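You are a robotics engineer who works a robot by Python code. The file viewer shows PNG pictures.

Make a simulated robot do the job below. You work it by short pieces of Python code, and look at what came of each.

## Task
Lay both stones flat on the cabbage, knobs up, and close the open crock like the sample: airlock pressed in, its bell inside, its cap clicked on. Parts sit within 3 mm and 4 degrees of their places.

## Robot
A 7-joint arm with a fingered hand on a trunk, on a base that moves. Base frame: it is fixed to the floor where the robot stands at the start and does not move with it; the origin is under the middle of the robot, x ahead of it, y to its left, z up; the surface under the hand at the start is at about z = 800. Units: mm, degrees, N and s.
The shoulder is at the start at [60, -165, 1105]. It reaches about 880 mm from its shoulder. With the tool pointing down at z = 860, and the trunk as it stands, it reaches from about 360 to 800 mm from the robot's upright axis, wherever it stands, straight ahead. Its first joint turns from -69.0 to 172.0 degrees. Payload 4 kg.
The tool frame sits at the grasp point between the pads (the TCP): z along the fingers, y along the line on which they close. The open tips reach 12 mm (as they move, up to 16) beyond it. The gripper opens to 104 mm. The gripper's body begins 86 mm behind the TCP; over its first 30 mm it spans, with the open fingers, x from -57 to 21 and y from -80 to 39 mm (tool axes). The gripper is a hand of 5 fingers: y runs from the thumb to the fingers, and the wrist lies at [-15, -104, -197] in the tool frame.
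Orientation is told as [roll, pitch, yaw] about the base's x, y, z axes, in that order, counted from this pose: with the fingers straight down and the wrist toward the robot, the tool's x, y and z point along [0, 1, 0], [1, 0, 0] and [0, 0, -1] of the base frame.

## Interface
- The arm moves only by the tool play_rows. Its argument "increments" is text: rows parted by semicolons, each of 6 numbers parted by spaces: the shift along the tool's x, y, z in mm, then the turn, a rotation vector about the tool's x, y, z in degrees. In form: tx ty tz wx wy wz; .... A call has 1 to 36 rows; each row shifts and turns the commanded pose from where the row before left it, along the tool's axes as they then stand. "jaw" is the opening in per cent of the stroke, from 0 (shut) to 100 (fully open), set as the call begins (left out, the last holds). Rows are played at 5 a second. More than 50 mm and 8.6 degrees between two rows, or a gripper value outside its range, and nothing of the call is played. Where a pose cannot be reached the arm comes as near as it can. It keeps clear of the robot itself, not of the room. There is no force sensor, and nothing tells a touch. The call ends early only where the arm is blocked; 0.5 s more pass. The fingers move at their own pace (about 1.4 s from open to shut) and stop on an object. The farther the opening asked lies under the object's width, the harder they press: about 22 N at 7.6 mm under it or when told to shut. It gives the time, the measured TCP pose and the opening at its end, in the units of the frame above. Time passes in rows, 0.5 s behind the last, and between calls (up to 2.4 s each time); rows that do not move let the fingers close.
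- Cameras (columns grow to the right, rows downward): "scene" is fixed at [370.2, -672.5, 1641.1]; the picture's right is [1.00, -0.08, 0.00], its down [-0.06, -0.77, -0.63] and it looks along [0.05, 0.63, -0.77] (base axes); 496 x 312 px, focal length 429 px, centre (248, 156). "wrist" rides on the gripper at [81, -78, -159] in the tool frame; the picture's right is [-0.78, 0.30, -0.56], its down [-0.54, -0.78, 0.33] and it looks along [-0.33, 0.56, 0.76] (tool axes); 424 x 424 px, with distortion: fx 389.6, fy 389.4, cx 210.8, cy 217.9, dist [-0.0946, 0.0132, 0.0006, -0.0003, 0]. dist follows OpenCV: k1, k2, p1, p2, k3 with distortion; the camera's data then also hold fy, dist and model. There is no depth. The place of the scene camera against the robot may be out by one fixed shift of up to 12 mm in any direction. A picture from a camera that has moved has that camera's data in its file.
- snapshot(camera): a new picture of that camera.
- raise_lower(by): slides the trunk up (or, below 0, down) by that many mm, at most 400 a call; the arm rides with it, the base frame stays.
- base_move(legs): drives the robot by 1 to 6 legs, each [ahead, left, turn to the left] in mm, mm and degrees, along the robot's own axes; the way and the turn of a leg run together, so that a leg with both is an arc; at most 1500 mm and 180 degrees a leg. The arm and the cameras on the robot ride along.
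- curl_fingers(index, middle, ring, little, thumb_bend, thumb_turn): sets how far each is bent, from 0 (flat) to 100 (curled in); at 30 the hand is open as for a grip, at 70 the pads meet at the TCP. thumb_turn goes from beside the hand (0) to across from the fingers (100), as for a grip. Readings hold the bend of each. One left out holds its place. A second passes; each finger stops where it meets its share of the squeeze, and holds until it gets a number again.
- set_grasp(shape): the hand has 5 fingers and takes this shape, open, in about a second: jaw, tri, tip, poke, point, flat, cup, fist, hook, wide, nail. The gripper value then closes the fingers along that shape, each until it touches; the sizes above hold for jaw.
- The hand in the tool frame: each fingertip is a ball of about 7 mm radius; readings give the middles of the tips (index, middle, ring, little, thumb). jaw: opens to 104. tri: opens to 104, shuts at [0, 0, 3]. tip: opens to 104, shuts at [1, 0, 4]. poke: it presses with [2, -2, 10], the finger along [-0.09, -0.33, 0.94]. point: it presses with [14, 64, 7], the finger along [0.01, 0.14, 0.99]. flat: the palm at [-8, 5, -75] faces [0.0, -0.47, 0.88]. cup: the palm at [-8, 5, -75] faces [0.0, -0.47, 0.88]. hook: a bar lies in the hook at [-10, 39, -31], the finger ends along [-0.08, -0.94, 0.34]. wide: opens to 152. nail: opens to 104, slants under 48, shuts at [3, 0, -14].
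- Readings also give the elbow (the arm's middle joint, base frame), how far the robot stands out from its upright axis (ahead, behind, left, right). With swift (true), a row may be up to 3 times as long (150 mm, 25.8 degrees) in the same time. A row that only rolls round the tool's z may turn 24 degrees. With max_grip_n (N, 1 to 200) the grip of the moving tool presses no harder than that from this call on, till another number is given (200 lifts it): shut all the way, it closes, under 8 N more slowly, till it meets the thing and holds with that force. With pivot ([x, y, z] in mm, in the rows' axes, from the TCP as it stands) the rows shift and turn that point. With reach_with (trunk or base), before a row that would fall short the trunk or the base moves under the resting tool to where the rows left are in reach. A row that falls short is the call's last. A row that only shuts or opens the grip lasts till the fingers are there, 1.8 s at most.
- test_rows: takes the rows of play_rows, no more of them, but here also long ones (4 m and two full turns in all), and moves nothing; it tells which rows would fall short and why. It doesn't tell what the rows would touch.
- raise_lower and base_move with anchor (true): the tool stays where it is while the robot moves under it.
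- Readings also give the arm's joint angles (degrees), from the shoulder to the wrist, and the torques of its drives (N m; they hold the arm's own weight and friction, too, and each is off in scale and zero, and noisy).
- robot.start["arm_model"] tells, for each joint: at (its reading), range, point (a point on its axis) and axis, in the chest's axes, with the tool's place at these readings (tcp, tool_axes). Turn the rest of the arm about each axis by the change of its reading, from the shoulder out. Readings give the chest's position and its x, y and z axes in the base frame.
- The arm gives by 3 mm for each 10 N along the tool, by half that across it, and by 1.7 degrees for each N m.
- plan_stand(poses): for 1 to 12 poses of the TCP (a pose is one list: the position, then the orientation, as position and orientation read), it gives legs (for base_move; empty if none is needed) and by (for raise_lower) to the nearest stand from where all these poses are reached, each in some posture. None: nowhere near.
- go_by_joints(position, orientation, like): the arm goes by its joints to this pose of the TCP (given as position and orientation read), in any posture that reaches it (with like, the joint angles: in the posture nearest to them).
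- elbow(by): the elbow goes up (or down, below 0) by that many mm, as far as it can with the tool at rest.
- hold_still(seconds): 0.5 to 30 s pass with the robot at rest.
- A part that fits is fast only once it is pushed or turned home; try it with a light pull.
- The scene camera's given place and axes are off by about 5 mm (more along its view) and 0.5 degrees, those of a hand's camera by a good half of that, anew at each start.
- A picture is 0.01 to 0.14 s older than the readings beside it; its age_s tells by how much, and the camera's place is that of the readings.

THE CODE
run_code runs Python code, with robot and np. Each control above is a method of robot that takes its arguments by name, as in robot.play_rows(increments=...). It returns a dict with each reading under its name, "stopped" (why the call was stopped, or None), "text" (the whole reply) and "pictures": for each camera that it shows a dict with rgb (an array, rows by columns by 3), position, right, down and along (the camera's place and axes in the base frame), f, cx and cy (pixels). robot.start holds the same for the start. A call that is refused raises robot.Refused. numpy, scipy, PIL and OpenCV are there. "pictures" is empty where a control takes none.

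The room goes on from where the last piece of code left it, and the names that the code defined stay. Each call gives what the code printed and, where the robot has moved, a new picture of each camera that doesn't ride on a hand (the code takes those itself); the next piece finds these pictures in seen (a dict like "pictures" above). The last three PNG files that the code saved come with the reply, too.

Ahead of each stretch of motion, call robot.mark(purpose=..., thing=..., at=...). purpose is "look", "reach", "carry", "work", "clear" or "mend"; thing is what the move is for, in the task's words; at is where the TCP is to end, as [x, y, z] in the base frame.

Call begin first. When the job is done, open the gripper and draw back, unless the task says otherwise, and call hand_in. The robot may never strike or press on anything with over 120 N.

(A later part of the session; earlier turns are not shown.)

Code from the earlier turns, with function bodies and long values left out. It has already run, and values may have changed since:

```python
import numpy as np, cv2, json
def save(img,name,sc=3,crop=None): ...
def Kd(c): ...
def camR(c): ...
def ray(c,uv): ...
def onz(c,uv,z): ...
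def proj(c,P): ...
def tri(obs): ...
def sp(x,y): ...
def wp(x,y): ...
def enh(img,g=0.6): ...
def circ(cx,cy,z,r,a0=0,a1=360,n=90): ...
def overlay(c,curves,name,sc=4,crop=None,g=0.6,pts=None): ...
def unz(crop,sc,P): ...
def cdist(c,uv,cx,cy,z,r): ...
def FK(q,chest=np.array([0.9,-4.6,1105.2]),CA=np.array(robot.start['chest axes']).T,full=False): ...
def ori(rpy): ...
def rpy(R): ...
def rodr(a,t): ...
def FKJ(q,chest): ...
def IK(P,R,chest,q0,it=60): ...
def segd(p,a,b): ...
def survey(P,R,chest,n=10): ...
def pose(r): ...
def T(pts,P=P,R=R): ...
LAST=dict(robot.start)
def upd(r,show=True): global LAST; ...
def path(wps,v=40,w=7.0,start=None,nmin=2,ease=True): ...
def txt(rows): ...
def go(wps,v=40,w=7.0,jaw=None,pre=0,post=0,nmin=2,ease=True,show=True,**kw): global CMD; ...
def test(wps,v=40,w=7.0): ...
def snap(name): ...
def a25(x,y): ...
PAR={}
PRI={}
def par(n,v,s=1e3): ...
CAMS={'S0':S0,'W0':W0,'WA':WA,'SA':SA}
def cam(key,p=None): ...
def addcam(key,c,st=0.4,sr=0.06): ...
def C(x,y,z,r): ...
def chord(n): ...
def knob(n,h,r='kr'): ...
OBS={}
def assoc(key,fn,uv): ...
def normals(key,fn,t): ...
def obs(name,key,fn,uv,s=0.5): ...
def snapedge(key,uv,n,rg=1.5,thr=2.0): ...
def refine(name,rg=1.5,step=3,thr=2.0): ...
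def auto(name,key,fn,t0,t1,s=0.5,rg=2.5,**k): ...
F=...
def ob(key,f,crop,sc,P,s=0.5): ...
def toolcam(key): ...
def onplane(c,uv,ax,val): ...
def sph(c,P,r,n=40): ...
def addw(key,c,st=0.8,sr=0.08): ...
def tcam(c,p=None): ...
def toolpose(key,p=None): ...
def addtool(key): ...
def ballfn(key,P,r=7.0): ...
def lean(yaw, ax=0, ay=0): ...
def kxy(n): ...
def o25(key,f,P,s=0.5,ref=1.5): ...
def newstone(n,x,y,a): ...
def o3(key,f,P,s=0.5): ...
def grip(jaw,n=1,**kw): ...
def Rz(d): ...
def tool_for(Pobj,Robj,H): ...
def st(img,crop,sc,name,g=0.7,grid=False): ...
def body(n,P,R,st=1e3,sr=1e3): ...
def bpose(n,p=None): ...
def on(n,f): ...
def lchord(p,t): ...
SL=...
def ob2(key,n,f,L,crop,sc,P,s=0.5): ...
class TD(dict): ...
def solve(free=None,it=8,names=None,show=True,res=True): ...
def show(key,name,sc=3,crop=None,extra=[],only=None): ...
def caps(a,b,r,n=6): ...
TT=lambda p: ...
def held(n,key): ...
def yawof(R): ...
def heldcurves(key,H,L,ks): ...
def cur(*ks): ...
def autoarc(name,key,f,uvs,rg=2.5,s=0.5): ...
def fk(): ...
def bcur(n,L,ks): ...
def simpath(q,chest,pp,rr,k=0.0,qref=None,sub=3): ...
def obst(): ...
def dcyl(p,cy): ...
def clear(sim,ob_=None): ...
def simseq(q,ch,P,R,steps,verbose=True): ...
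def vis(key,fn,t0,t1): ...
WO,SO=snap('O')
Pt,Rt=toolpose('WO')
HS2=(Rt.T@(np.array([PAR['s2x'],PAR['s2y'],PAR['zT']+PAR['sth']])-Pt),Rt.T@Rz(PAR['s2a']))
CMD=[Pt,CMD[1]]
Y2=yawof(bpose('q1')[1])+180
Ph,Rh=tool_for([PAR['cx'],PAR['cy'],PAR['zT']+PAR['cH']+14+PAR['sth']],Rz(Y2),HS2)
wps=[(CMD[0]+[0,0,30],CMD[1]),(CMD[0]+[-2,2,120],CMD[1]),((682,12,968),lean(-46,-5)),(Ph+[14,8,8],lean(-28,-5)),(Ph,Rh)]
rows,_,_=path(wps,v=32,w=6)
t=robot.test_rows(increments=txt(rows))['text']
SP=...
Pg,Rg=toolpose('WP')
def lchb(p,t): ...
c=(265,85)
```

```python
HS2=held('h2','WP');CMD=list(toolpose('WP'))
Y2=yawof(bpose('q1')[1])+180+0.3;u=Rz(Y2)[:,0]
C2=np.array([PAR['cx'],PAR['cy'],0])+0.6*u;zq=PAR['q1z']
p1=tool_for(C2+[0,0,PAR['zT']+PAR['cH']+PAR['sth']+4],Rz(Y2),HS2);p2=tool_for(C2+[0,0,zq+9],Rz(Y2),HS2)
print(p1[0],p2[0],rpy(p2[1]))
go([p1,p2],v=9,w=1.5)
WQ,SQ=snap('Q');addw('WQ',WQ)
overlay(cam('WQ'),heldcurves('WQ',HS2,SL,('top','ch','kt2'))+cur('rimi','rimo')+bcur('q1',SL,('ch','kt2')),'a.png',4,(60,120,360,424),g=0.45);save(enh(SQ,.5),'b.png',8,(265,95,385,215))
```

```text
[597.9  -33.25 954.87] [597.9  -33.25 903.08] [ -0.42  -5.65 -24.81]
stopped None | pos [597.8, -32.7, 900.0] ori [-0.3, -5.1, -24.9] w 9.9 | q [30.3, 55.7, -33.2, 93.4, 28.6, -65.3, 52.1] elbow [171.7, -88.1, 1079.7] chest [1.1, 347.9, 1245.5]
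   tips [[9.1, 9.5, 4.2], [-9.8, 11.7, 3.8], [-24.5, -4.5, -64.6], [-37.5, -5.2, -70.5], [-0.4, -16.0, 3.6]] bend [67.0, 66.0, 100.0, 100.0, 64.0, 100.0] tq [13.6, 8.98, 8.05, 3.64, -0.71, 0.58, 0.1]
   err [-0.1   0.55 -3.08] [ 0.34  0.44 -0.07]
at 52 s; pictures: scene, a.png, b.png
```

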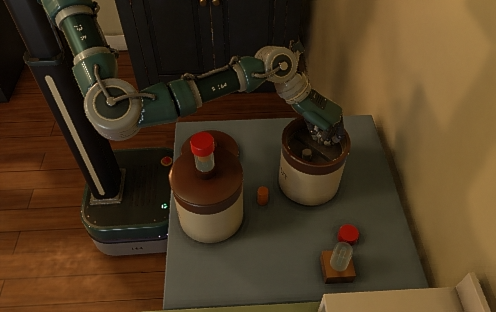

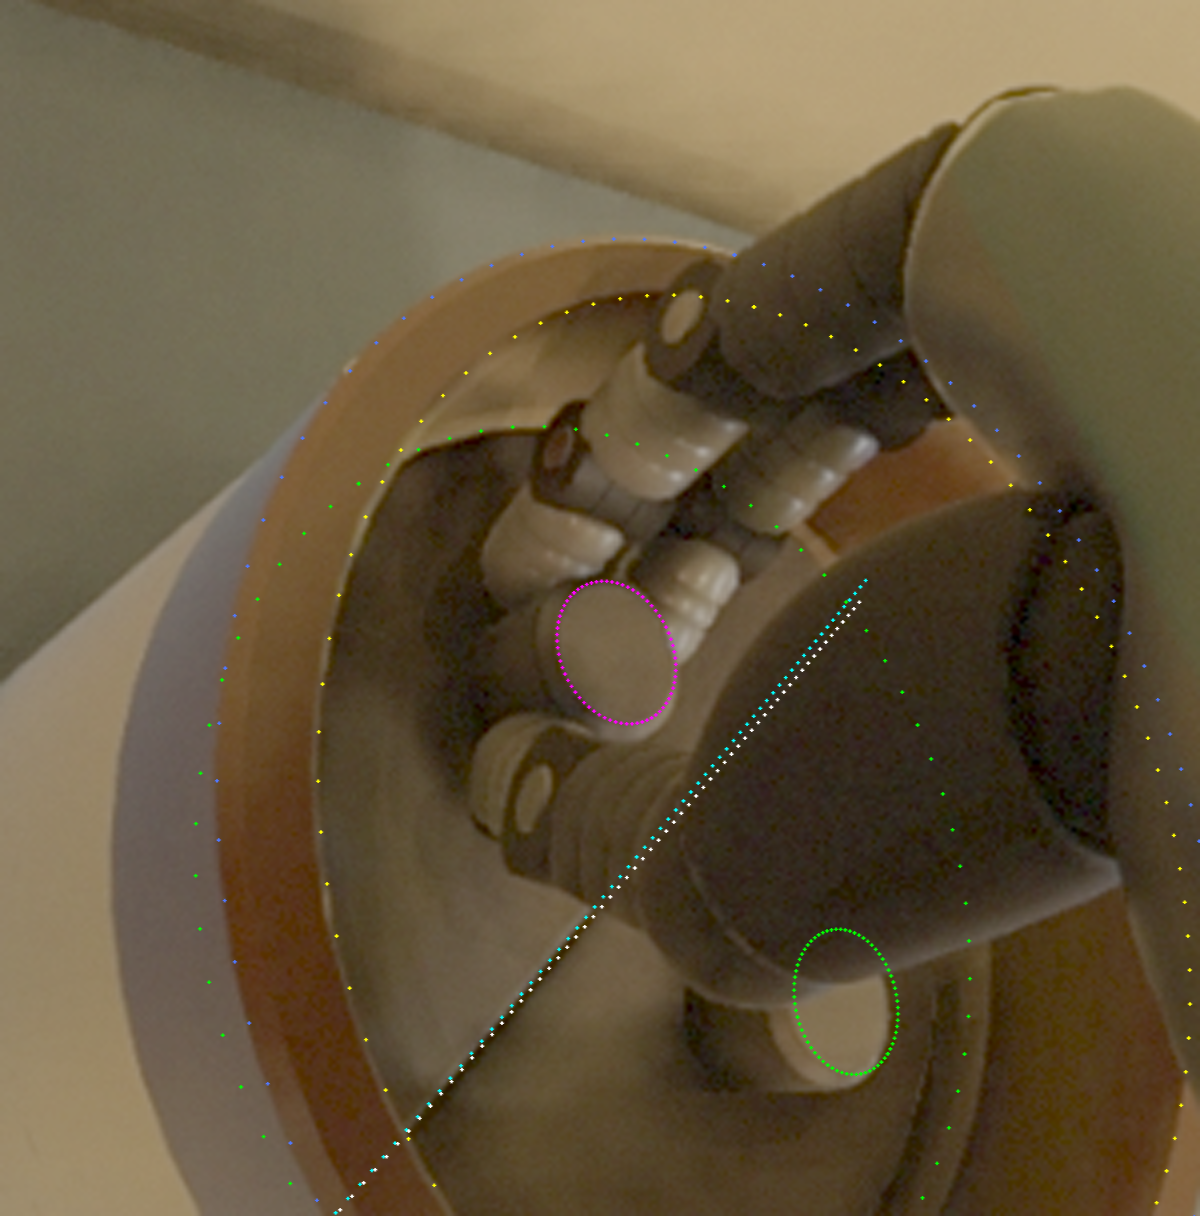

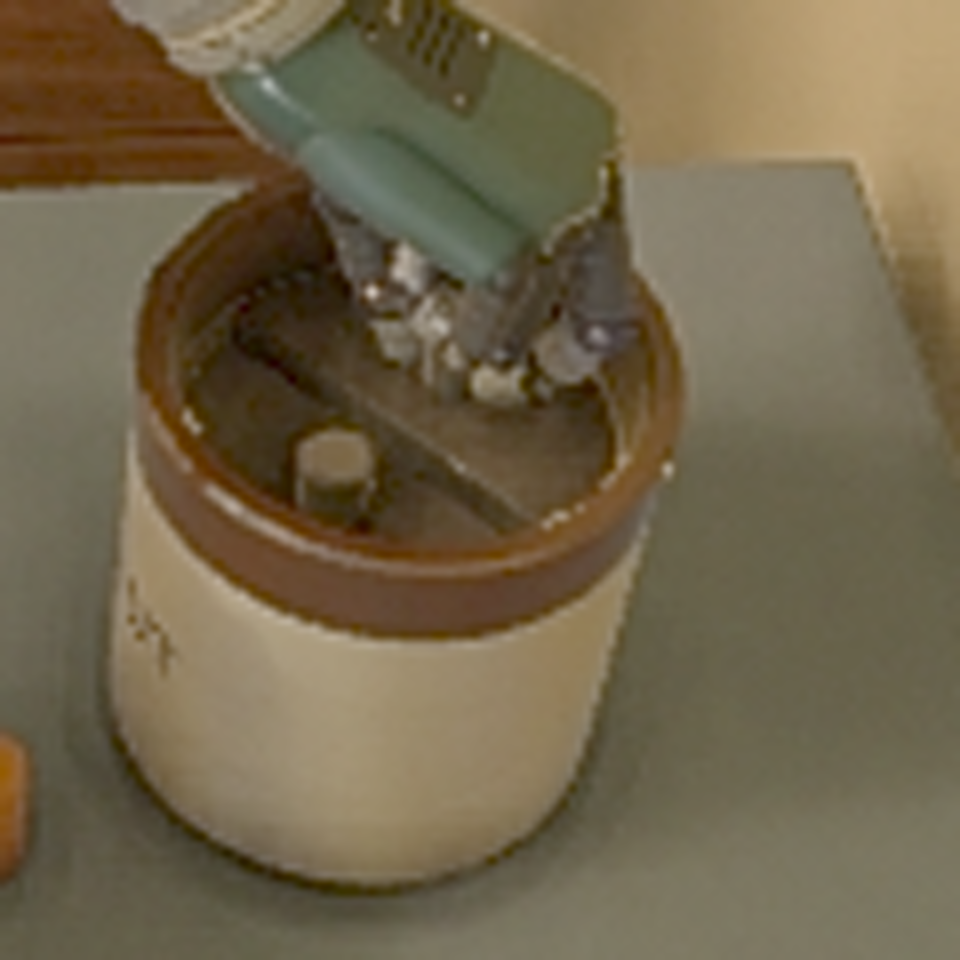

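```python
z0=fk();print(CAMS['WQ']['P'])
go([(CMD[0]+[0,0,-11],CMD[1])],v=5,nmin=3,ease=False)
print(fk()-z0)
WR,SR=snap('R');addw('WR',WR);print(CAMS['WR']['P'])
overlay(cam('WR'),heldcurves('WR',HS2,SL,('top','ch','kt2'))+cur('rimi','rimo')+bcur('q1',SL,('ch','kt2')),'a.png',4,(60,120,360,424),g=0.45);save(enh(SR,.5),'b.png',8,(265,95,385,215))
```

```text
[597.7  -32.49 900.9 ]
stopped None | pos [596.5, -33.2, 892.0] ori [-0.3, -5.2, -24.9] w 10.0 | q [29.6, 55.3, -33.3, 92.8, 27.9, -64.2, 52.4] elbow [173.8, -85.9, 1078.0] chest [1.0, 348.0, 1245.5]
   tips [[9.1, 9.5, 4.2], [-9.8, 11.7, 3.8], [-24.5, -4.5, -64.6], [-37.5, -5.2, -70.5], [-0.4, -16.0, 3.6]] bend [67.0, 66.0, 100.0, 100.0, 64.0, 100.0] tq [11.83, 8.13, 6.51, 2.9, -0.5, 0.48, 0.03]
   err [-1.4   0.05 -0.08] [ 0.3   0.35 -0.07]
[-0.08  0.4  -8.08]
[596.74 -33.03 892.81]
at 53 s; pictures: scene, a.png, b.png
```

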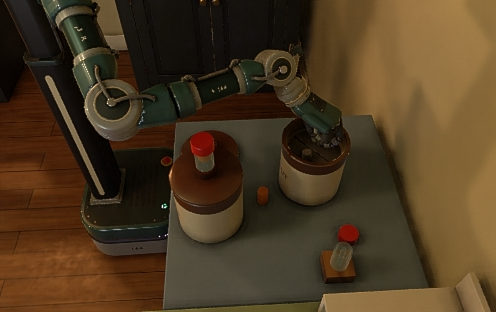

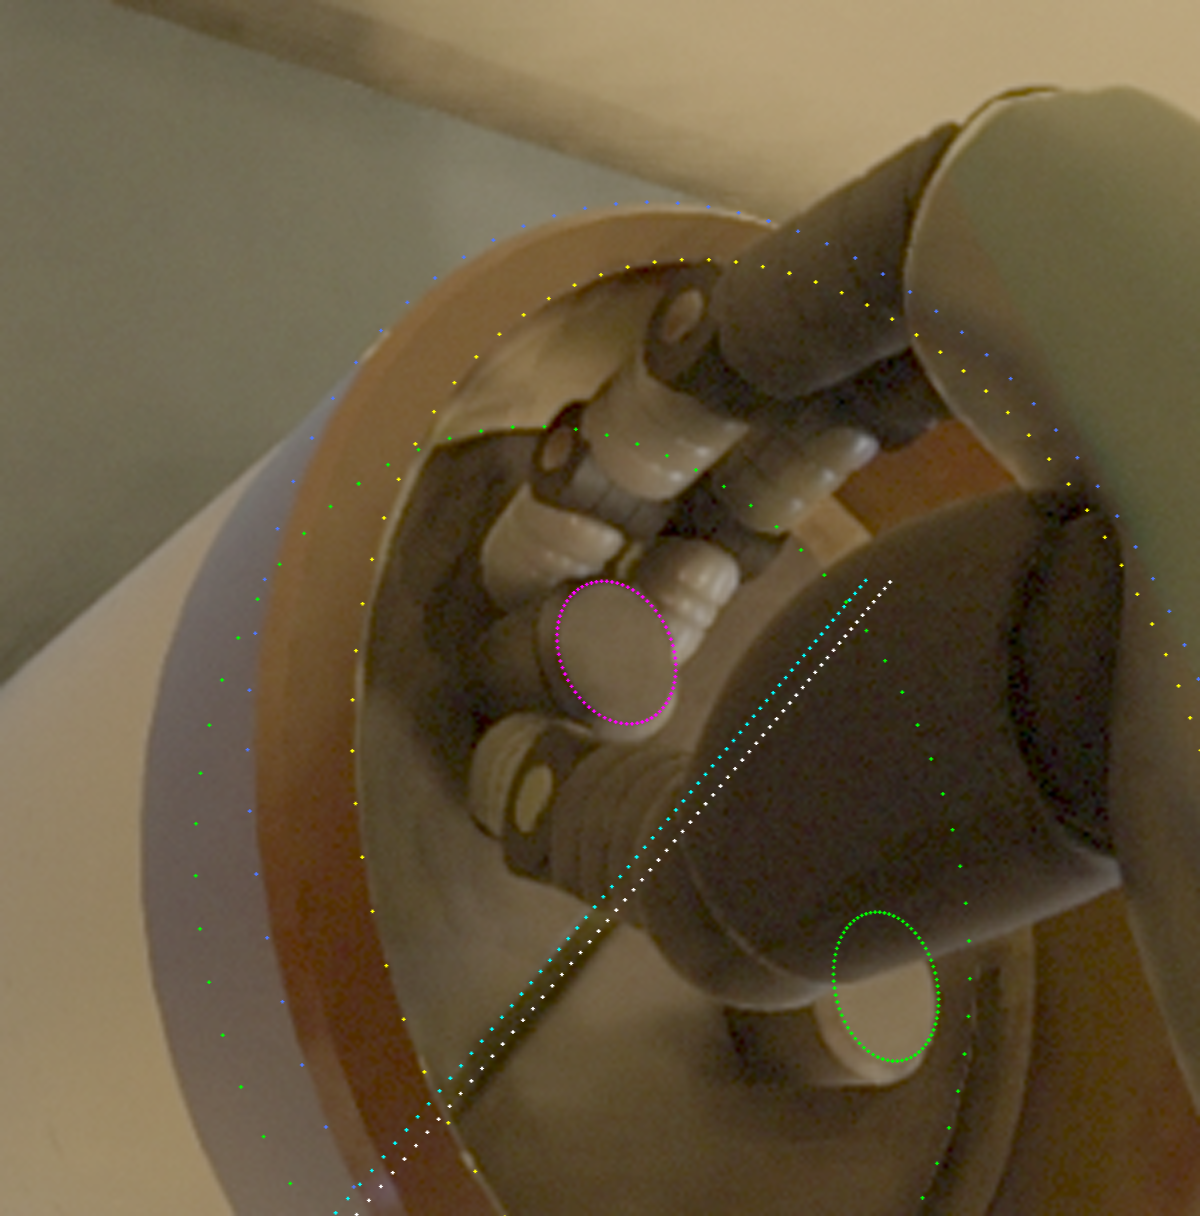

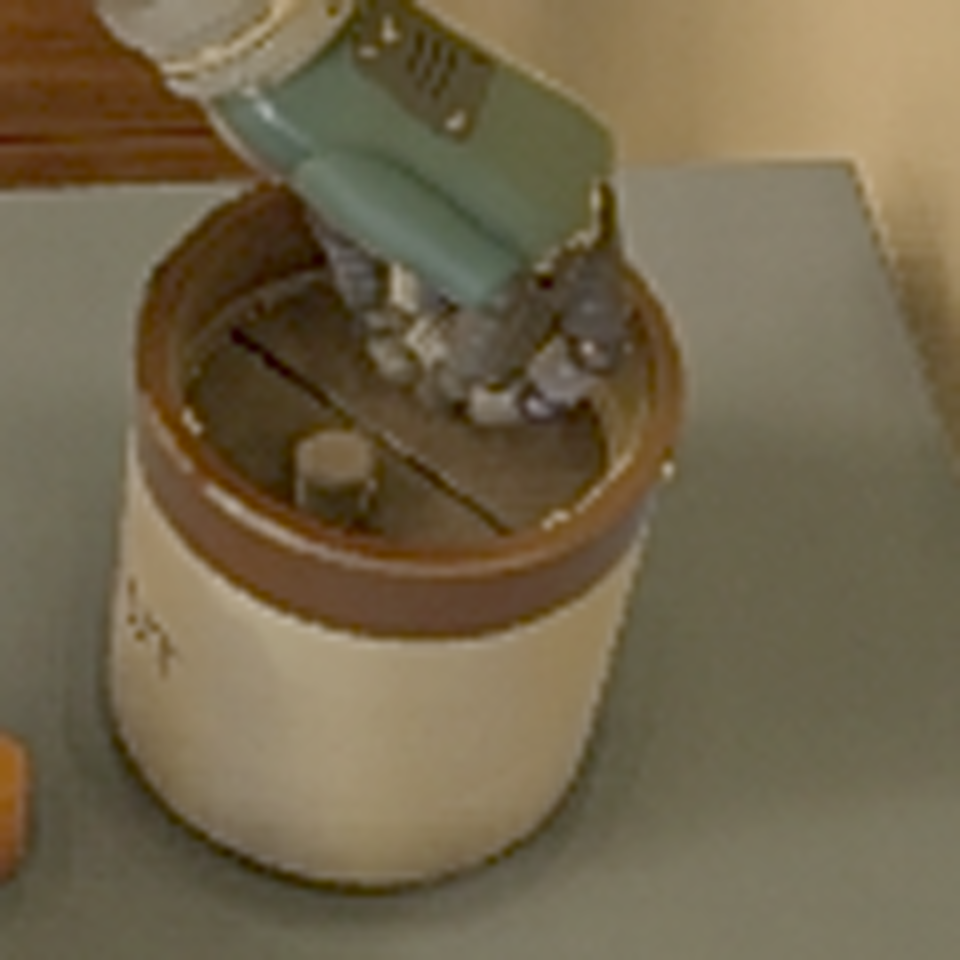

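```python
robot.mark(purpose='clear',thing='far stone',at=[590,-30,975])
Rk=CMD[1];P_=CMD[0].copy();yh=Rk[:,1]*[1,1,0]
go([(P_+[0,0,2.5]-1.8*yh,Rk)],jaw=25,nmin=2,ease=False,post=1)
P_=CMD[0].copy()
go([(P_+[0,0,30],Rk),(P_+[-6,0,85],Rk)],v=20)
WS,SS=snap('S');addw('WS',WS)
body('q2',C2+[0,0,zq],Rz(Y2))
overlay(cam('WS'),bcur('q1',SL,('ch','kt2'))+bcur('q2',SL,('top','ch','kt2')),'a.png',4,(20,170,320,424),g=.45);save(enh(SS,.5),'b.png',8,(265,95,385,215))
```

```text
stopped None | pos [595.1, -32.4, 893.2] ori [-0.2, -5.1, -25.0] w 28.4 | q [29.5, 55.5, -33.2, 93.1, 28.0, -64.5, 52.5] elbow [170.9, -88.1, 1078.2] chest [0.5, 348.2, 1245.5]
   tips [[9.2, 21.0, 4.3], [-8.7, 21.1, 3.6], [-24.7, -6.3, -62.1], [-37.8, -7.3, -67.5], [0.3, -21.6, 2.3]] bend [60.0, 60.0, 99.0, 100.0, 59.0, 100.0] tq [12.38, 8.24, 6.22, 2.58, -0.54, 0.47, 0.03]
   err [-1.17  0.1  -1.38] [ 0.43  0.4  -0.16]
stopped None | pos [588.8, -31.4, 977.9] ori [-0.3, -5.1, -25.0] w 26.9 | q [35.0, 59.2, -29.8, 99.9, 34.5, -74.5, 49.7] elbow [176.0, -100.9, 1102.9] chest [0.6, 348.2, 1245.5]
   tips [[8.6, 20.2, 3.8], [-8.5, 20.5, 3.5], [-24.7, -7.8, -55.7], [-35.7, -7.2, -61.5], [-0.2, -21.3, 3.3]] bend [60.0, 60.0, 95.0, 96.0, 59.0, 100.0] tq [12.39, 6.98, 7.24, 1.93, -0.49, 0.44, 0.12]
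   err [-1.47  1.1  -1.68] [ 0.34  0.44 -0.17]
at 56 s; pictures: scene, a.png, b.png
```

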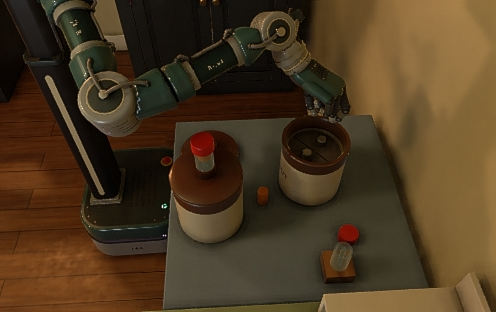

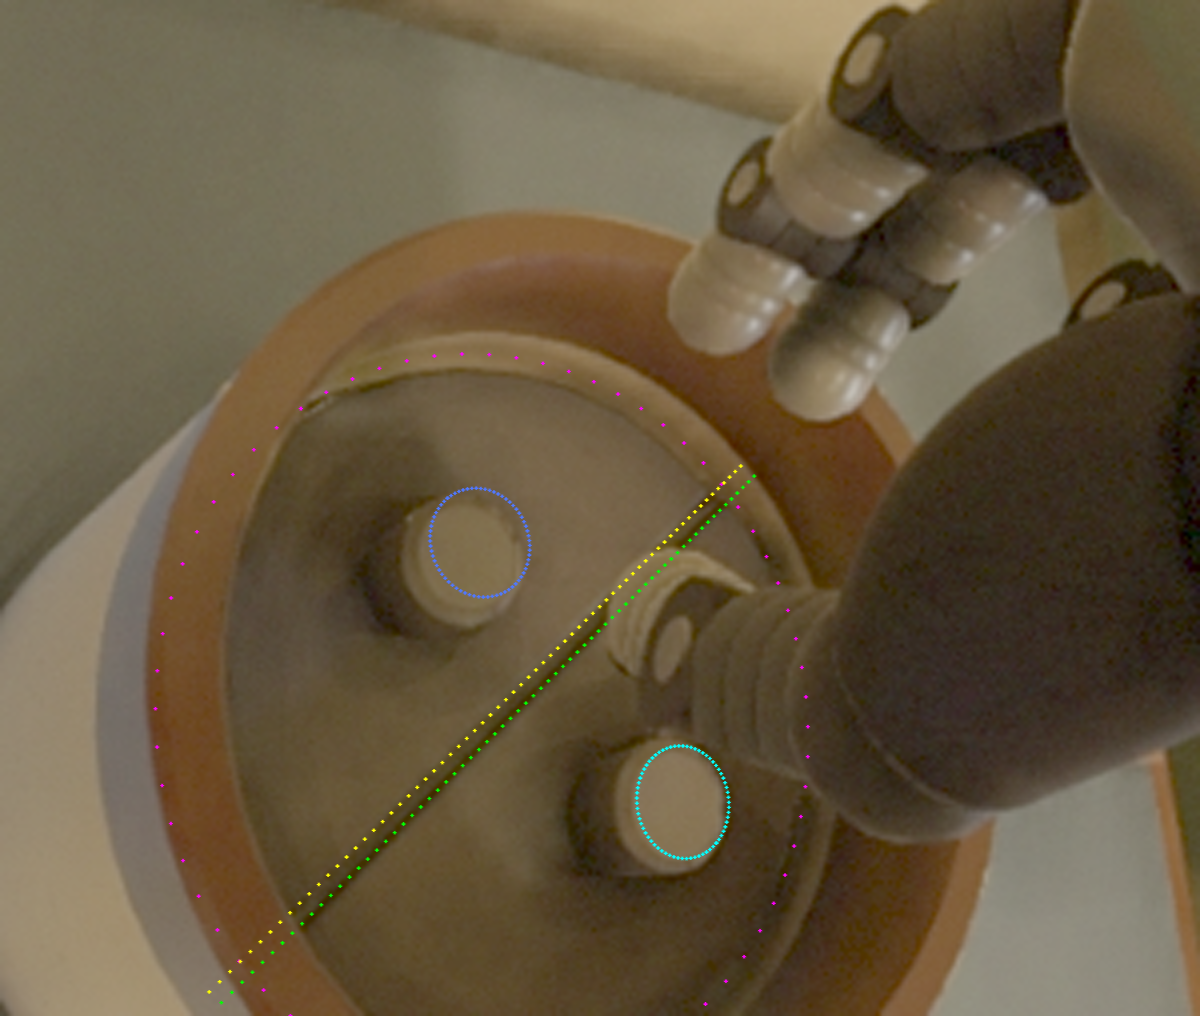

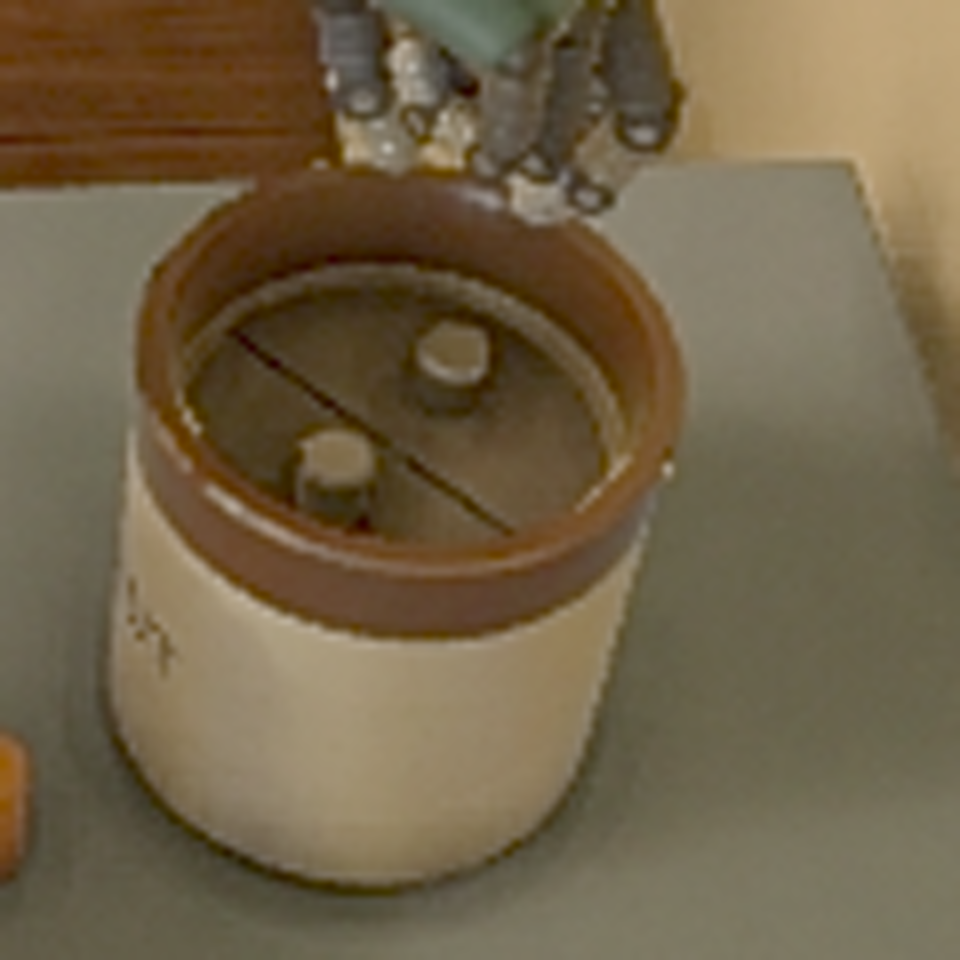

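```python
addcam('SS',SS)
c=(20,170)
ob2('WS','q2','top',SL,c,4,[(335,397),(400,375),(470,370),(550,384),(630,428),(700,492)],.8)
ob2('WS','q2','kt2',SL,c,4,[(417,555),(430,517),(465,502),(500,520),(520,560),(505,598),(472,613),(435,595)])
ob2('WS','q2','ch',SL,c,4,[(305,915),(400,820),(500,718),(595,622)])
ob2('WS','q1','ch',SL,c,4,[(305,930),(400,836),(500,733),(600,635)])
ob2('WS','q1','kt2',SL,c,4,[(630,800),(645,760),(680,745),(712,763),(727,805),(712,845),(680,860),(645,843)])
ob2('WS','q1','top',SL,c,4,[(800,820),(783,890),(750,960),(715,1005)],1)
ob('WS','band',c,4,[(170,455),(120,560),(97,700),(110,850),(170,1000)])
ob('WS','bandi',c,4,[(380,345),(470,332),(570,350),(670,405),(750,480),(805,570)]);obs('WSbandi2','WS',F['bandi'],unz(c,4,[(828,860),(795,950),(750,1010)]))
ob('WS','rimo',c,4,[(290,310),(400,240),(520,210),(620,217),(690,240)],.8);obs('WSrimo2','WS',F['rimo'],unz(c,4,[(992,840),(978,920),(945,1005)]),.8)
c=(265,95)
ob2('SS','q1','kt2',SL,c,8,[(302,455),(318,433),(345,431),(368,448),(365,472),(338,482),(312,473)],.7)
ob2('SS','q2','kt2',SL,c,8,[(420,348),(435,328),(462,325),(486,342),(484,368),(458,378),(430,370)],.7)
ob2('SS','q2','ch',SL,c,8,[(240,330),(330,395),(420,458),(510,525)],.7);ob2('SS','q1','ch',SL,c,8,[(235,340),(325,404),(415,468),(502,532)],.7)
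for n in('q1','q2'): PRI[n+'rx']=(0,2);PRI[n+'ry']=(0,2)
solve(it=5,show=False)
for k in('WSband','WSbandi','WSbandi2','WSrimo','WSrimo2'):refine(k,1.2)
solve(it=8,res=('WS','SS'),show=('zT','sth','ste','ht','hr','q','cx','cy','cH','cC','cRi','l'))
for n in('q1','q2'): P,R=bpose(n);print(n,P-[PAR['cx'],PAR['cy'],0],R[:,2],np.degrees(np.arccos(R[2,2])),yawof(R))
show('WS','a.png',4,(20,170,320,424));st(WS,(60,230,240,424),6,'b.png')
```

```text
2 htx=0.34(0.41)  hrx=-0.18(0.07)  hty=1.94(0.45)  hry=0.09(0.06)  htz=-3.30(0.74)  hrz=0.16(0.07)  zT=761.62(0.76)  cx=575.49(0.29)  cy=-53.45(0.30)  cH=157.93(0.54)  cRi=66.04(0.16)  cC=98.44(0.64)  ste=1.49(0.12)  sth=14.71(0.28)  q1x=576.20(0.32)  q1y=-53.75(0.33)  q1z=877.46(0.72)  q1rx=-1.66(0.23)  q1ry=0.49(0.23)  q1rz=0.12(0.17)  lx=330.49(0.55)  ly=54.55(0.84)  lH=8.65(0.81)  lkR=20.99(0.11)  lkH=35.39(0.82)  lgR=11.98(0.24)  lgH=38.46(0.84)  lhR=-6.73(0.17)  q2x=573.03(0.41)  q2y=-51.61(0.53)  q2z=878.45(0.96)  q2rx=0.23(0.54)  q2ry=2.23(0.45)  q2rz=0.31(0.35)
WSq2top:0.62  WSq2kt2:0.21  WSq2ch:0.34  WSq1ch:1.22  WSq1kt2:0.44  WSq1top:0.98  WSband:0.09  WSbandi:0.19  WSbandi2:0.10  WSrimo:0.55  WSrimo2:0.34  SSq1kt2:0.47  SSq2kt2:0.71  SSq2ch:0.59  SSq1ch:0.18
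q1 [  0.71  -0.3  877.46] [0.01 0.03 1.  ] 1.734272202782527 -140.79895692097065
q2 [ -2.45   1.84 878.45] [ 0.04 -0.    1.  ] 2.246418503268106 39.8532744335982
at 56 s; pictures: a.png, b.png
```

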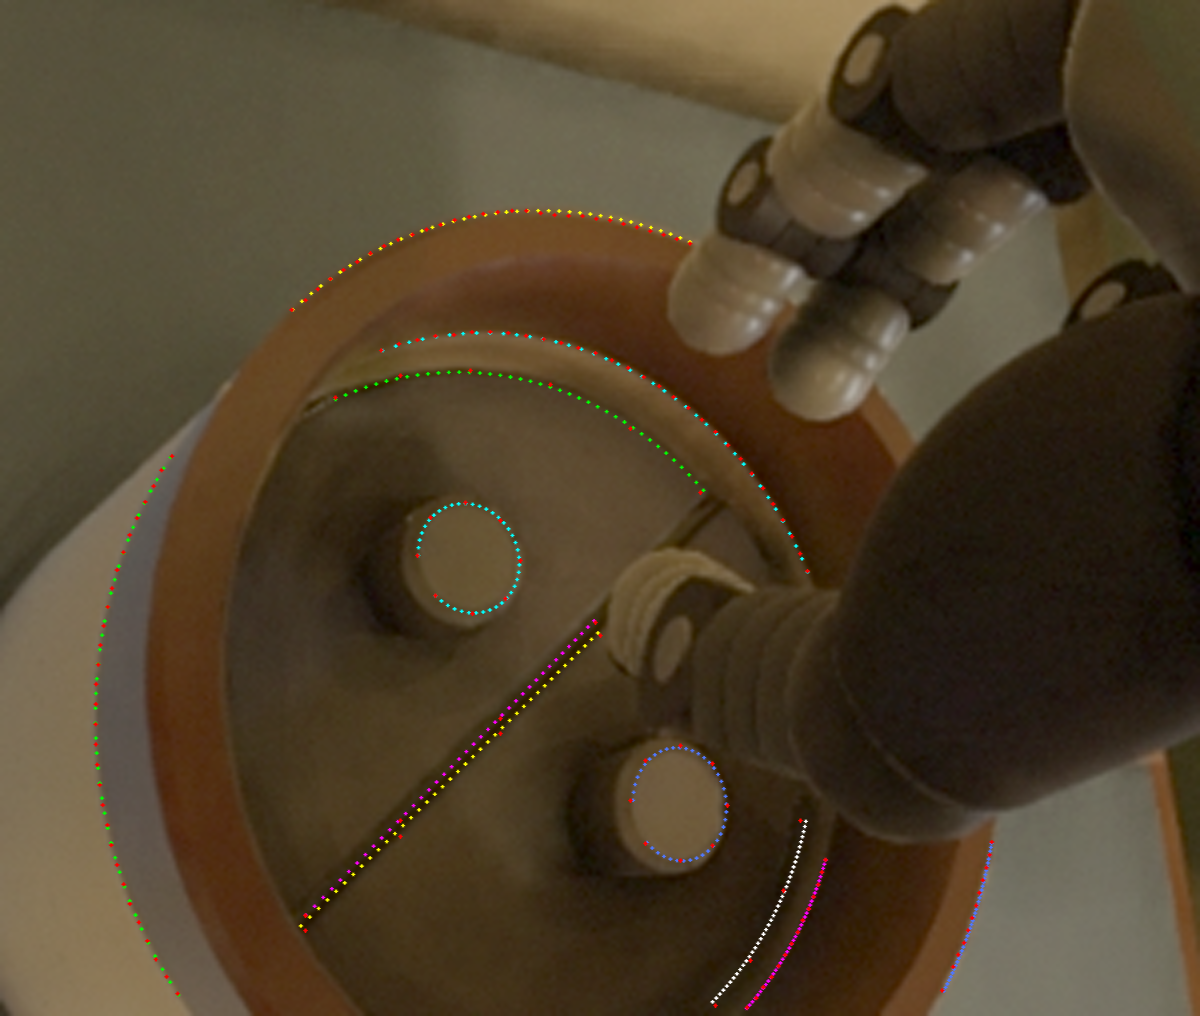

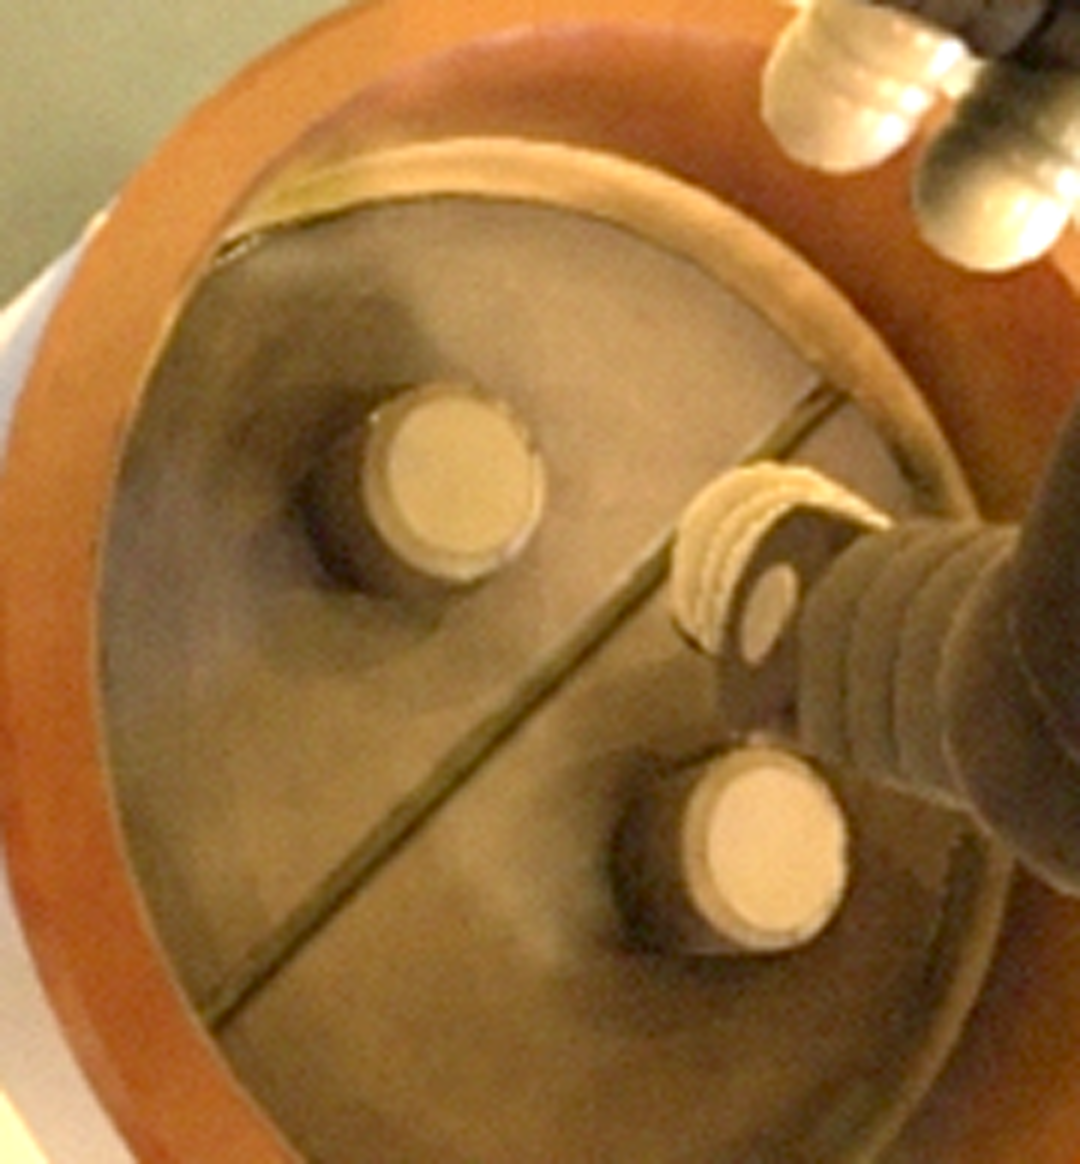

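```python
for n in('q1','q2'): PRI[n+'rx']=(0,.02);PRI[n+'ry']=(0,.02)
solve(it=8,res=('WSq','SS','WPq','WJq'),show=('q','cx','cy'))
for n in('q1','q2'): P,R=bpose(n);print(n,P-[PAR['cx'],PAR['cy'],0],yawof(R))
LID=np.array([PAR['lx'],PAR['ly'],0]);CC=np.array([PAR['cx'],PAR['cy'],0])
CMD=list(toolpose('WS'))
for dz in(0,100,160):
 for yp,yq in((-25,-25),(-45,-25),(-60,-30),(0,0)):
  print('dz',dz,'yaw',yp,yq)
  simseq(LAST['joint angles'],LAST['chest position'],CMD[0],CMD[1],([('anchor',[0,0,dz])] if dz else [])+[('go',[((440,45,955),lean((yp-25)/2)),(LID+[0,0,860],lean(yp)),(LID+[0,0,795],lean(yp))]),('go',[(LID+[5,10,880],lean(yp)),((440,25,975),lean((yp+yq)/2)),(CC+[0,0,975],lean(yq)),(CC+[0,0,950],lean(yq))])])
```

```text
3 cx=575.56(0.29)  cy=-53.32(0.30)  q1x=576.13(0.31)  q1y=-53.29(0.32)  q1z=877.67(0.71)  q1rx=-0.01(0.02)  q1ry=0.00(0.02)  q1rz=0.40(0.16)  q2x=573.64(0.42)  q2y=-51.82(0.50)  q2z=877.43(0.95)  q2rx=0.00(0.02)  q2ry=0.00(0.02)  q2rz=0.67(0.38)
WJq1top:0.97  WJq1ch:0.79  WJq1kt2:0.73  WPq1kt2:0.51  WPq1top:1.46  WPq1ch:0.44  WSq2top:1.19  WSq2kt2:0.66  WSq2ch:0.77  WSq1ch:1.16  WSq1kt2:0.65  WSq1top:1.60  SSq1kt2:0.31  SSq2kt2:0.61  SSq2ch:0.82  SSq1ch:0.08
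q1 [  0.57   0.04 877.67] -140.50684495781815
q2 [ -1.92   1.5  877.43] 40.18870538110882
dz 0 yaw -25 -25
   go ([(54, 'hand', 'sample', 11), (72, 'hand', 'crock', 3), (75, 'fore', 'scap', 0)], 'jm 3', 'q', array([-12.,  74., -39., 130.,   0., -65.,  97.]), 'elb', array([  54., -136., 1139.]))
   go ([(51, 'hand', 'crock', 12), (57, 'hand', 'sample', 0), (60, 'fore', 'scap', 12)], 'jm 1', 'q', array([ 32.,  60., -28.,  96.,  39., -73.,  45.]), 'elb', array([ 169., -102., 1104.]))
dz 0 yaw -45 -25
   go ([(56, 'hand', 'sample', 10), (72, 'hand', 'crock', 3), (75, 'fore', 'scap', 0)], 'jm 3', 'q', array([ -8.,  65., -39., 129.,   2., -83., 106.]), 'elb', array([  54., -115., 1090.]))
   go ([(51, 'hand', 'crock', 12), (59, 'hand', 'sample', 0), (61, 'fore', 'scap', 12)], 'jm 1', 'q', array([ 32.,  60., -28.,  96.,  40., -73.,  46.]), 'elb', array([ 169., -103., 1105.]))
dz 0 yaw -60 -30
   go ([(63, 'hand', 'sample', 11), (73, 'hand', 'crock', 4), (75, 'fore', 'scap', 0)], 'jm 5', 'q', array([ -4.,  59., -39., 128.,   5., -96., 113.]), 'elb', array([  63.,  -97., 1059.]))
   go ([(51, 'hand', 'crock', 12), (59, 'fore', 'scap', 12), (66, 'hand', 'sample', 0)], 'jm 3', 'q', array([ 32.,  59., -28.,  96.,  36., -76.,  50.]), 'elb', array([ 174.,  -98., 1100.]))
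dz 0 yaw 0 0
   go ([(58, 'hand', 'sample', 9), (71, 'hand', 'crock', 3), (75, 'fore', 'scap', 0)], 'jm 6', 'q', array([ -7.,  84., -48., 127.,  -3., -41.,  88.]), 'elb', array([  68., -149., 1195.]))
   go ([(51, 'hand', 'crock', 12), (61, 'hand', 'sample', 0), (105, 'fore', 'sample', 0)], 'jm 4', 'q', array([-53., 122.,  17.,  91.,  87., -17.,  35.]), 'elb', array([ 217.,  -99., 1342.]))
dz 100 yaw -25 -25
   anchor ([(75, 'fore', 'scap', 0), (82, 'hand', 'crock', 11), (90, 'elbow', 'scap', 0)], 'jm 41', 'q', array([ 27.,  55., -33.,  93.,  26., -63.,  53.]), 'elb', array([ 168.,  -85., 1172.]))
   go ([(54, 'hand', 'sample', 11), (72, 'hand', 'crock', 3), (108, 'hand', 'scap', 8)], 'jm 16', 'q', array([-14.,  59., -39., 112., -10., -56.,  93.]), 'elb', array([  28.,  -96., 1160.]))
   go ([(51, 'hand', 'crock', 12), (57, 'hand', 'sample', 0), (98, 'fore', 'scap', 12)], 'jm 13', 'q', array([ 26.,  56., -32.,  88.,  33., -61.,  48.]), 'elb', array([ 162.,  -88., 1173.]))
dz 100 yaw -45 -25
   anchor ([(75, 'fore', 'scap', 0), (82, 'hand', 'crock', 11), (90, 'elbow', 'scap', 0)], 'jm 41', 'q', array([ 27.,  55., -33.,  93.,  26., -63.,  53.]), 'elb', array([ 168.,  -85., 1172.]))
   go ([(56, 'hand', 'sample', 11), (72, 'hand', 'crock', 4), (109, 'hand', 'scap', 7)], 'jm 16', 'q', array([-11.,  53., -39., 112.,  -8., -73., 104.]), 'elb', array([  33.,  -75., 1130.]))
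   go ([(51, 'hand', 'crock', 12), (59, 'hand', 'sample', 0), (97, 'fore', 'scap', 12)], 'jm 13', 'q', array([ 26.,  56., -32.,  88.,  33., -61.,  48.]), 'elb', array([ 162.,  -87., 1171.]))
dz 100 yaw -60 -30
   anchor ([(75, 'fore', 'scap', 0), (82, 'hand', 'crock', 11), (90, 'elbow', 'scap', 0)], 'jm 41', 'q', array([ 27.,  55., -33.,  93.,  26., -63.,  53.]), 'elb', array([ 168.,  -85., 1172.]))
   go ([(63, 'hand', 'sample', 11), (73, 'hand', 'crock', 4), (112, 'hand', 'scap', 7)], 'jm 17', 'q', array([ -8.,  48., -39., 111.,  -6., -84., 111.]), 'elb', array([  40.,  -56., 1108.]))
   go ([(51, 'hand', 'crock', 12), (66, 'hand', 'sample', 0), (97, 'fore', 'scap', 12)], 'jm 15', 'q', array([ 26.,  54., -31.,  88.,  29., -64.,  53.]), 'elb', array([ 165.,  -81., 1165.]))
dz 100 yaw 0 0
   anchor ([(75, 'fore', 'scap', 0), (82, 'hand', 'crock', 11), (90, 'elbow', 'scap', 0)], 'jm 41', 'q', array([ 27.,  55., -33.,  93.,  26., -63.,  53.]), 'elb', array([ 168.,  -85., 1172.]))
   go ([(58, 'hand', 'sample', 9), (71, 'hand', 'crock', 3), (96, 'fore', 'sample', 11)], 'jm 18', 'q', array([-16.,  65., -39., 110.,  -8., -34.,  77.]), 'elb', array([  33., -116., 1194.]))
   go ([(51, 'hand', 'crock', 12), (61, 'hand', 'sample', 0), (95, 'fore', 'scap', 12)], 'jm 16', 'q', array([ 27.,  60., -34.,  83.,  56., -47.,  14.]), 'elb', array([ 156., -102., 1194.]))
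dz 160 yaw -25 -25
   anchor ([(77, 'fore', 'scap', 0), (81, 'hand', 'crock', 11), (93, 'elbow', 'scap', 0)], 'jm 42', 'q', array([ 24.,  51., -35.,  87.,  21., -56.,  55.]), 'elb', array([ 166.,  -71., 1210.]))
   go ([(54, 'hand', 'sample', 11), (72, 'hand', 'crock', 3), (108, 'hand', 'scap', 8)], 'jm 25', 'q', array([-14.,  50., -38., 100., -15., -49.,  92.]), 'elb', array([  19.,  -65., 1180.]))
   go ([(51, 'hand', 'crock', 12), (57, 'hand', 'sample', 0), (111, 'hand', 'scap', 0)], 'jm 22', 'q', array([ 24.,  52., -35.,  81.,  29., -53.,  49.]), 'elb', array([ 164.,  -72., 1211.]))
dz 160 yaw -45 -25
   anchor ([(77, 'fore', 'scap', 0), (81, 'hand', 'crock', 11), (93, 'elbow', 'scap', 0)], 'jm 42', 'q', array([ 24.,  51., -35.,  87.,  21., -56.,  55.]), 'elb', array([ 166.,  -71., 1210.]))
   go ([(57, 'hand', 'sample', 11), (72, 'hand', 'crock', 4), (109, 'hand', 'scap', 7)], 'jm 25', 'q', array([-12.,  45., -39., 100., -14., -65., 103.]), 'elb', array([  25.,  -43., 1157.]))
   go ([(51, 'hand', 'crock', 12), (60, 'hand', 'sample', 0), (109, 'hand', 'scap', 5)], 'jm 22', 'q', array([ 24.,  51., -34.,  81.,  28., -54.,  49.]), 'elb', array([ 164.,  -71., 1210.]))
dz 160 yaw -60 -30
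   anchor ([(77, 'fore', 'scap', 0), (81, 'hand', 'crock', 11), (93, 'elbow', 'scap', 0)], 'jm 42', 'q', array([ 24.,  51., -35.,  87.,  21., -56.,  55.]), 'elb', array([ 166.,  -71., 1210.]))
   go ([(63, 'hand', 'sample', 9), (73, 'hand', 'crock', 4), (112, 'hand', 'scap', 7)], 'jm 26', 'q', array([ -9.,  40., -37.,  99., -12., -75., 110.]), 'elb', array([  32.,  -23., 1139.]))
   go ([(51, 'hand', 'crock', 12), (66, 'hand', 'sample', 0), (109, 'hand', 'scap', 5)], 'jm 23', 'q', array([ 23.,  50., -32.,  81.,  25., -57.,  53.]), 'elb', array([ 166.,  -65., 1202.]))
dz 160 yaw 0 0
   anchor ([(77, 'fore', 'scap', 0), (81, 'hand', 'crock', 11), (93, 'elbow', 'scap', 0)], 'jm 42', 'q', array([ 24.,  51., -35.,  87.,  21., -56.,  55.]), 'elb', array([ 166.,  -71., 1210.]))
   go ([(58, 'hand', 'sample', 10), (71, 'hand', 'crock', 3), (96, 'fore', 'sample', 11)], 'jm 27', 'q', array([-15.,  56., -38.,  98., -11., -28.,  73.]), 'elb', array([  23.,  -86., 1206.]))
   go ([(51, 'hand', 'crock', 12), (61, 'hand', 'sample', 0), (105, 'fore', 'sample', 0)], 'jm 24', 'q', array([ 29.,  58., -43.,  76.,  56., -38.,  14.]), 'elb', array([ 166.,  -93., 1243.]))
at 56 s; pictures: none, as the robot has not moved
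```

```python
robot.mark(purpose='reach',thing='lid',at=[330,55,795])
upd(robot.raise_lower(by=130,anchor=True))
CMD=[(CMD[0]+pose(LAST)[0])/2,CMD[1]]
RL=lean(-25,-2)
wps=[((450,40,962),lean(-25,-3)),(LID+[8,0,885],RL),(LID+[0,0,842],RL)]
simseq(LAST['joint angles'],LAST['chest position'],CMD[0],CMD[1],[('go',wps)])
rows,_,_=path(wps,v=36)
t=robot.test_rows(increments=txt(rows))['text'];print(len(rows),t)
if 'every row is in reach' in t:
    go(wps,v=36,jaw=64)
    WT,ST=snap('T');addw('WT',WT)
    overlay(cam('WT'),cur('lid','lk','lg','lh'),'a.png',3);save(enh(ST),'b.png',3)
```

```text
stopped None | pos [590.0, -32.9, 977.1] ori [-0.2, -5.1, -25.0] w 26.9 | q [26.3, 53.9, -34.8, 90.0, 24.4, -59.2, 54.8] elbow [163.5, -82.6, 1195.1] chest [0.3, 346.6, 1373.1]
   tips [[8.6, 20.2, 3.8], [-8.5, 20.5, 3.5], [-24.7, -7.8, -55.7], [-35.7, -7.2, -61.5], [-0.2, -21.3, 3.3]] bend [60.0, 60.0, 95.0, 96.0, 59.0, 100.0] tq [11.47, 7.89, 7.24, 3.05, -0.45, 0.36, 0.16]
   go ([(53, 'hand', 'sample', 10), (72, 'hand', 'crock', 3), (107, 'hand', 'scap', 9)], 'jm 19', 'q', array([-16.,  61., -38., 116., -12., -58.,  95.]), 'elb', array([  27., -104., 1198.]))
12 every row is in reach
fingertips at the last pose, as now bent (base frame): [[352.0, 54.0, 838.0], [345.0, 38.0, 838.0], [311.0, 36.0, 896.0], [306.0, 26.0, 903.0], [311.0, 63.0, 838.0]]
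stopped None | pos [328.8, 54.0, 841.8] ori [-0.1, -2.1, -25.0] w 64.7 | q [-15.9, 60.0, -38.0, 115.2, -11.8, -58.2, 94.7] elbow [22.3, -101.5, 1196.2] chest [-0.7, 347.1, 1374.9]
   tips [[10.0, 39.6, 4.5], [-8.2, 39.9, 4.2], [-24.7, -7.8, -55.7], [-35.7, -7.2, -61.5], [0.0, -40.4, 3.5]] bend [44.0, 45.0, 95.0, 96.0, 46.0, 100.0] tq [2.98, 8.56, 3.73, 3.93, -0.52, -0.13, 0.08]
   err [-1.7  -0.59 -0.2 ] [-0.13 -0.05 -0.  ]
at 61 s; pictures: scene, a.png, b.png
```

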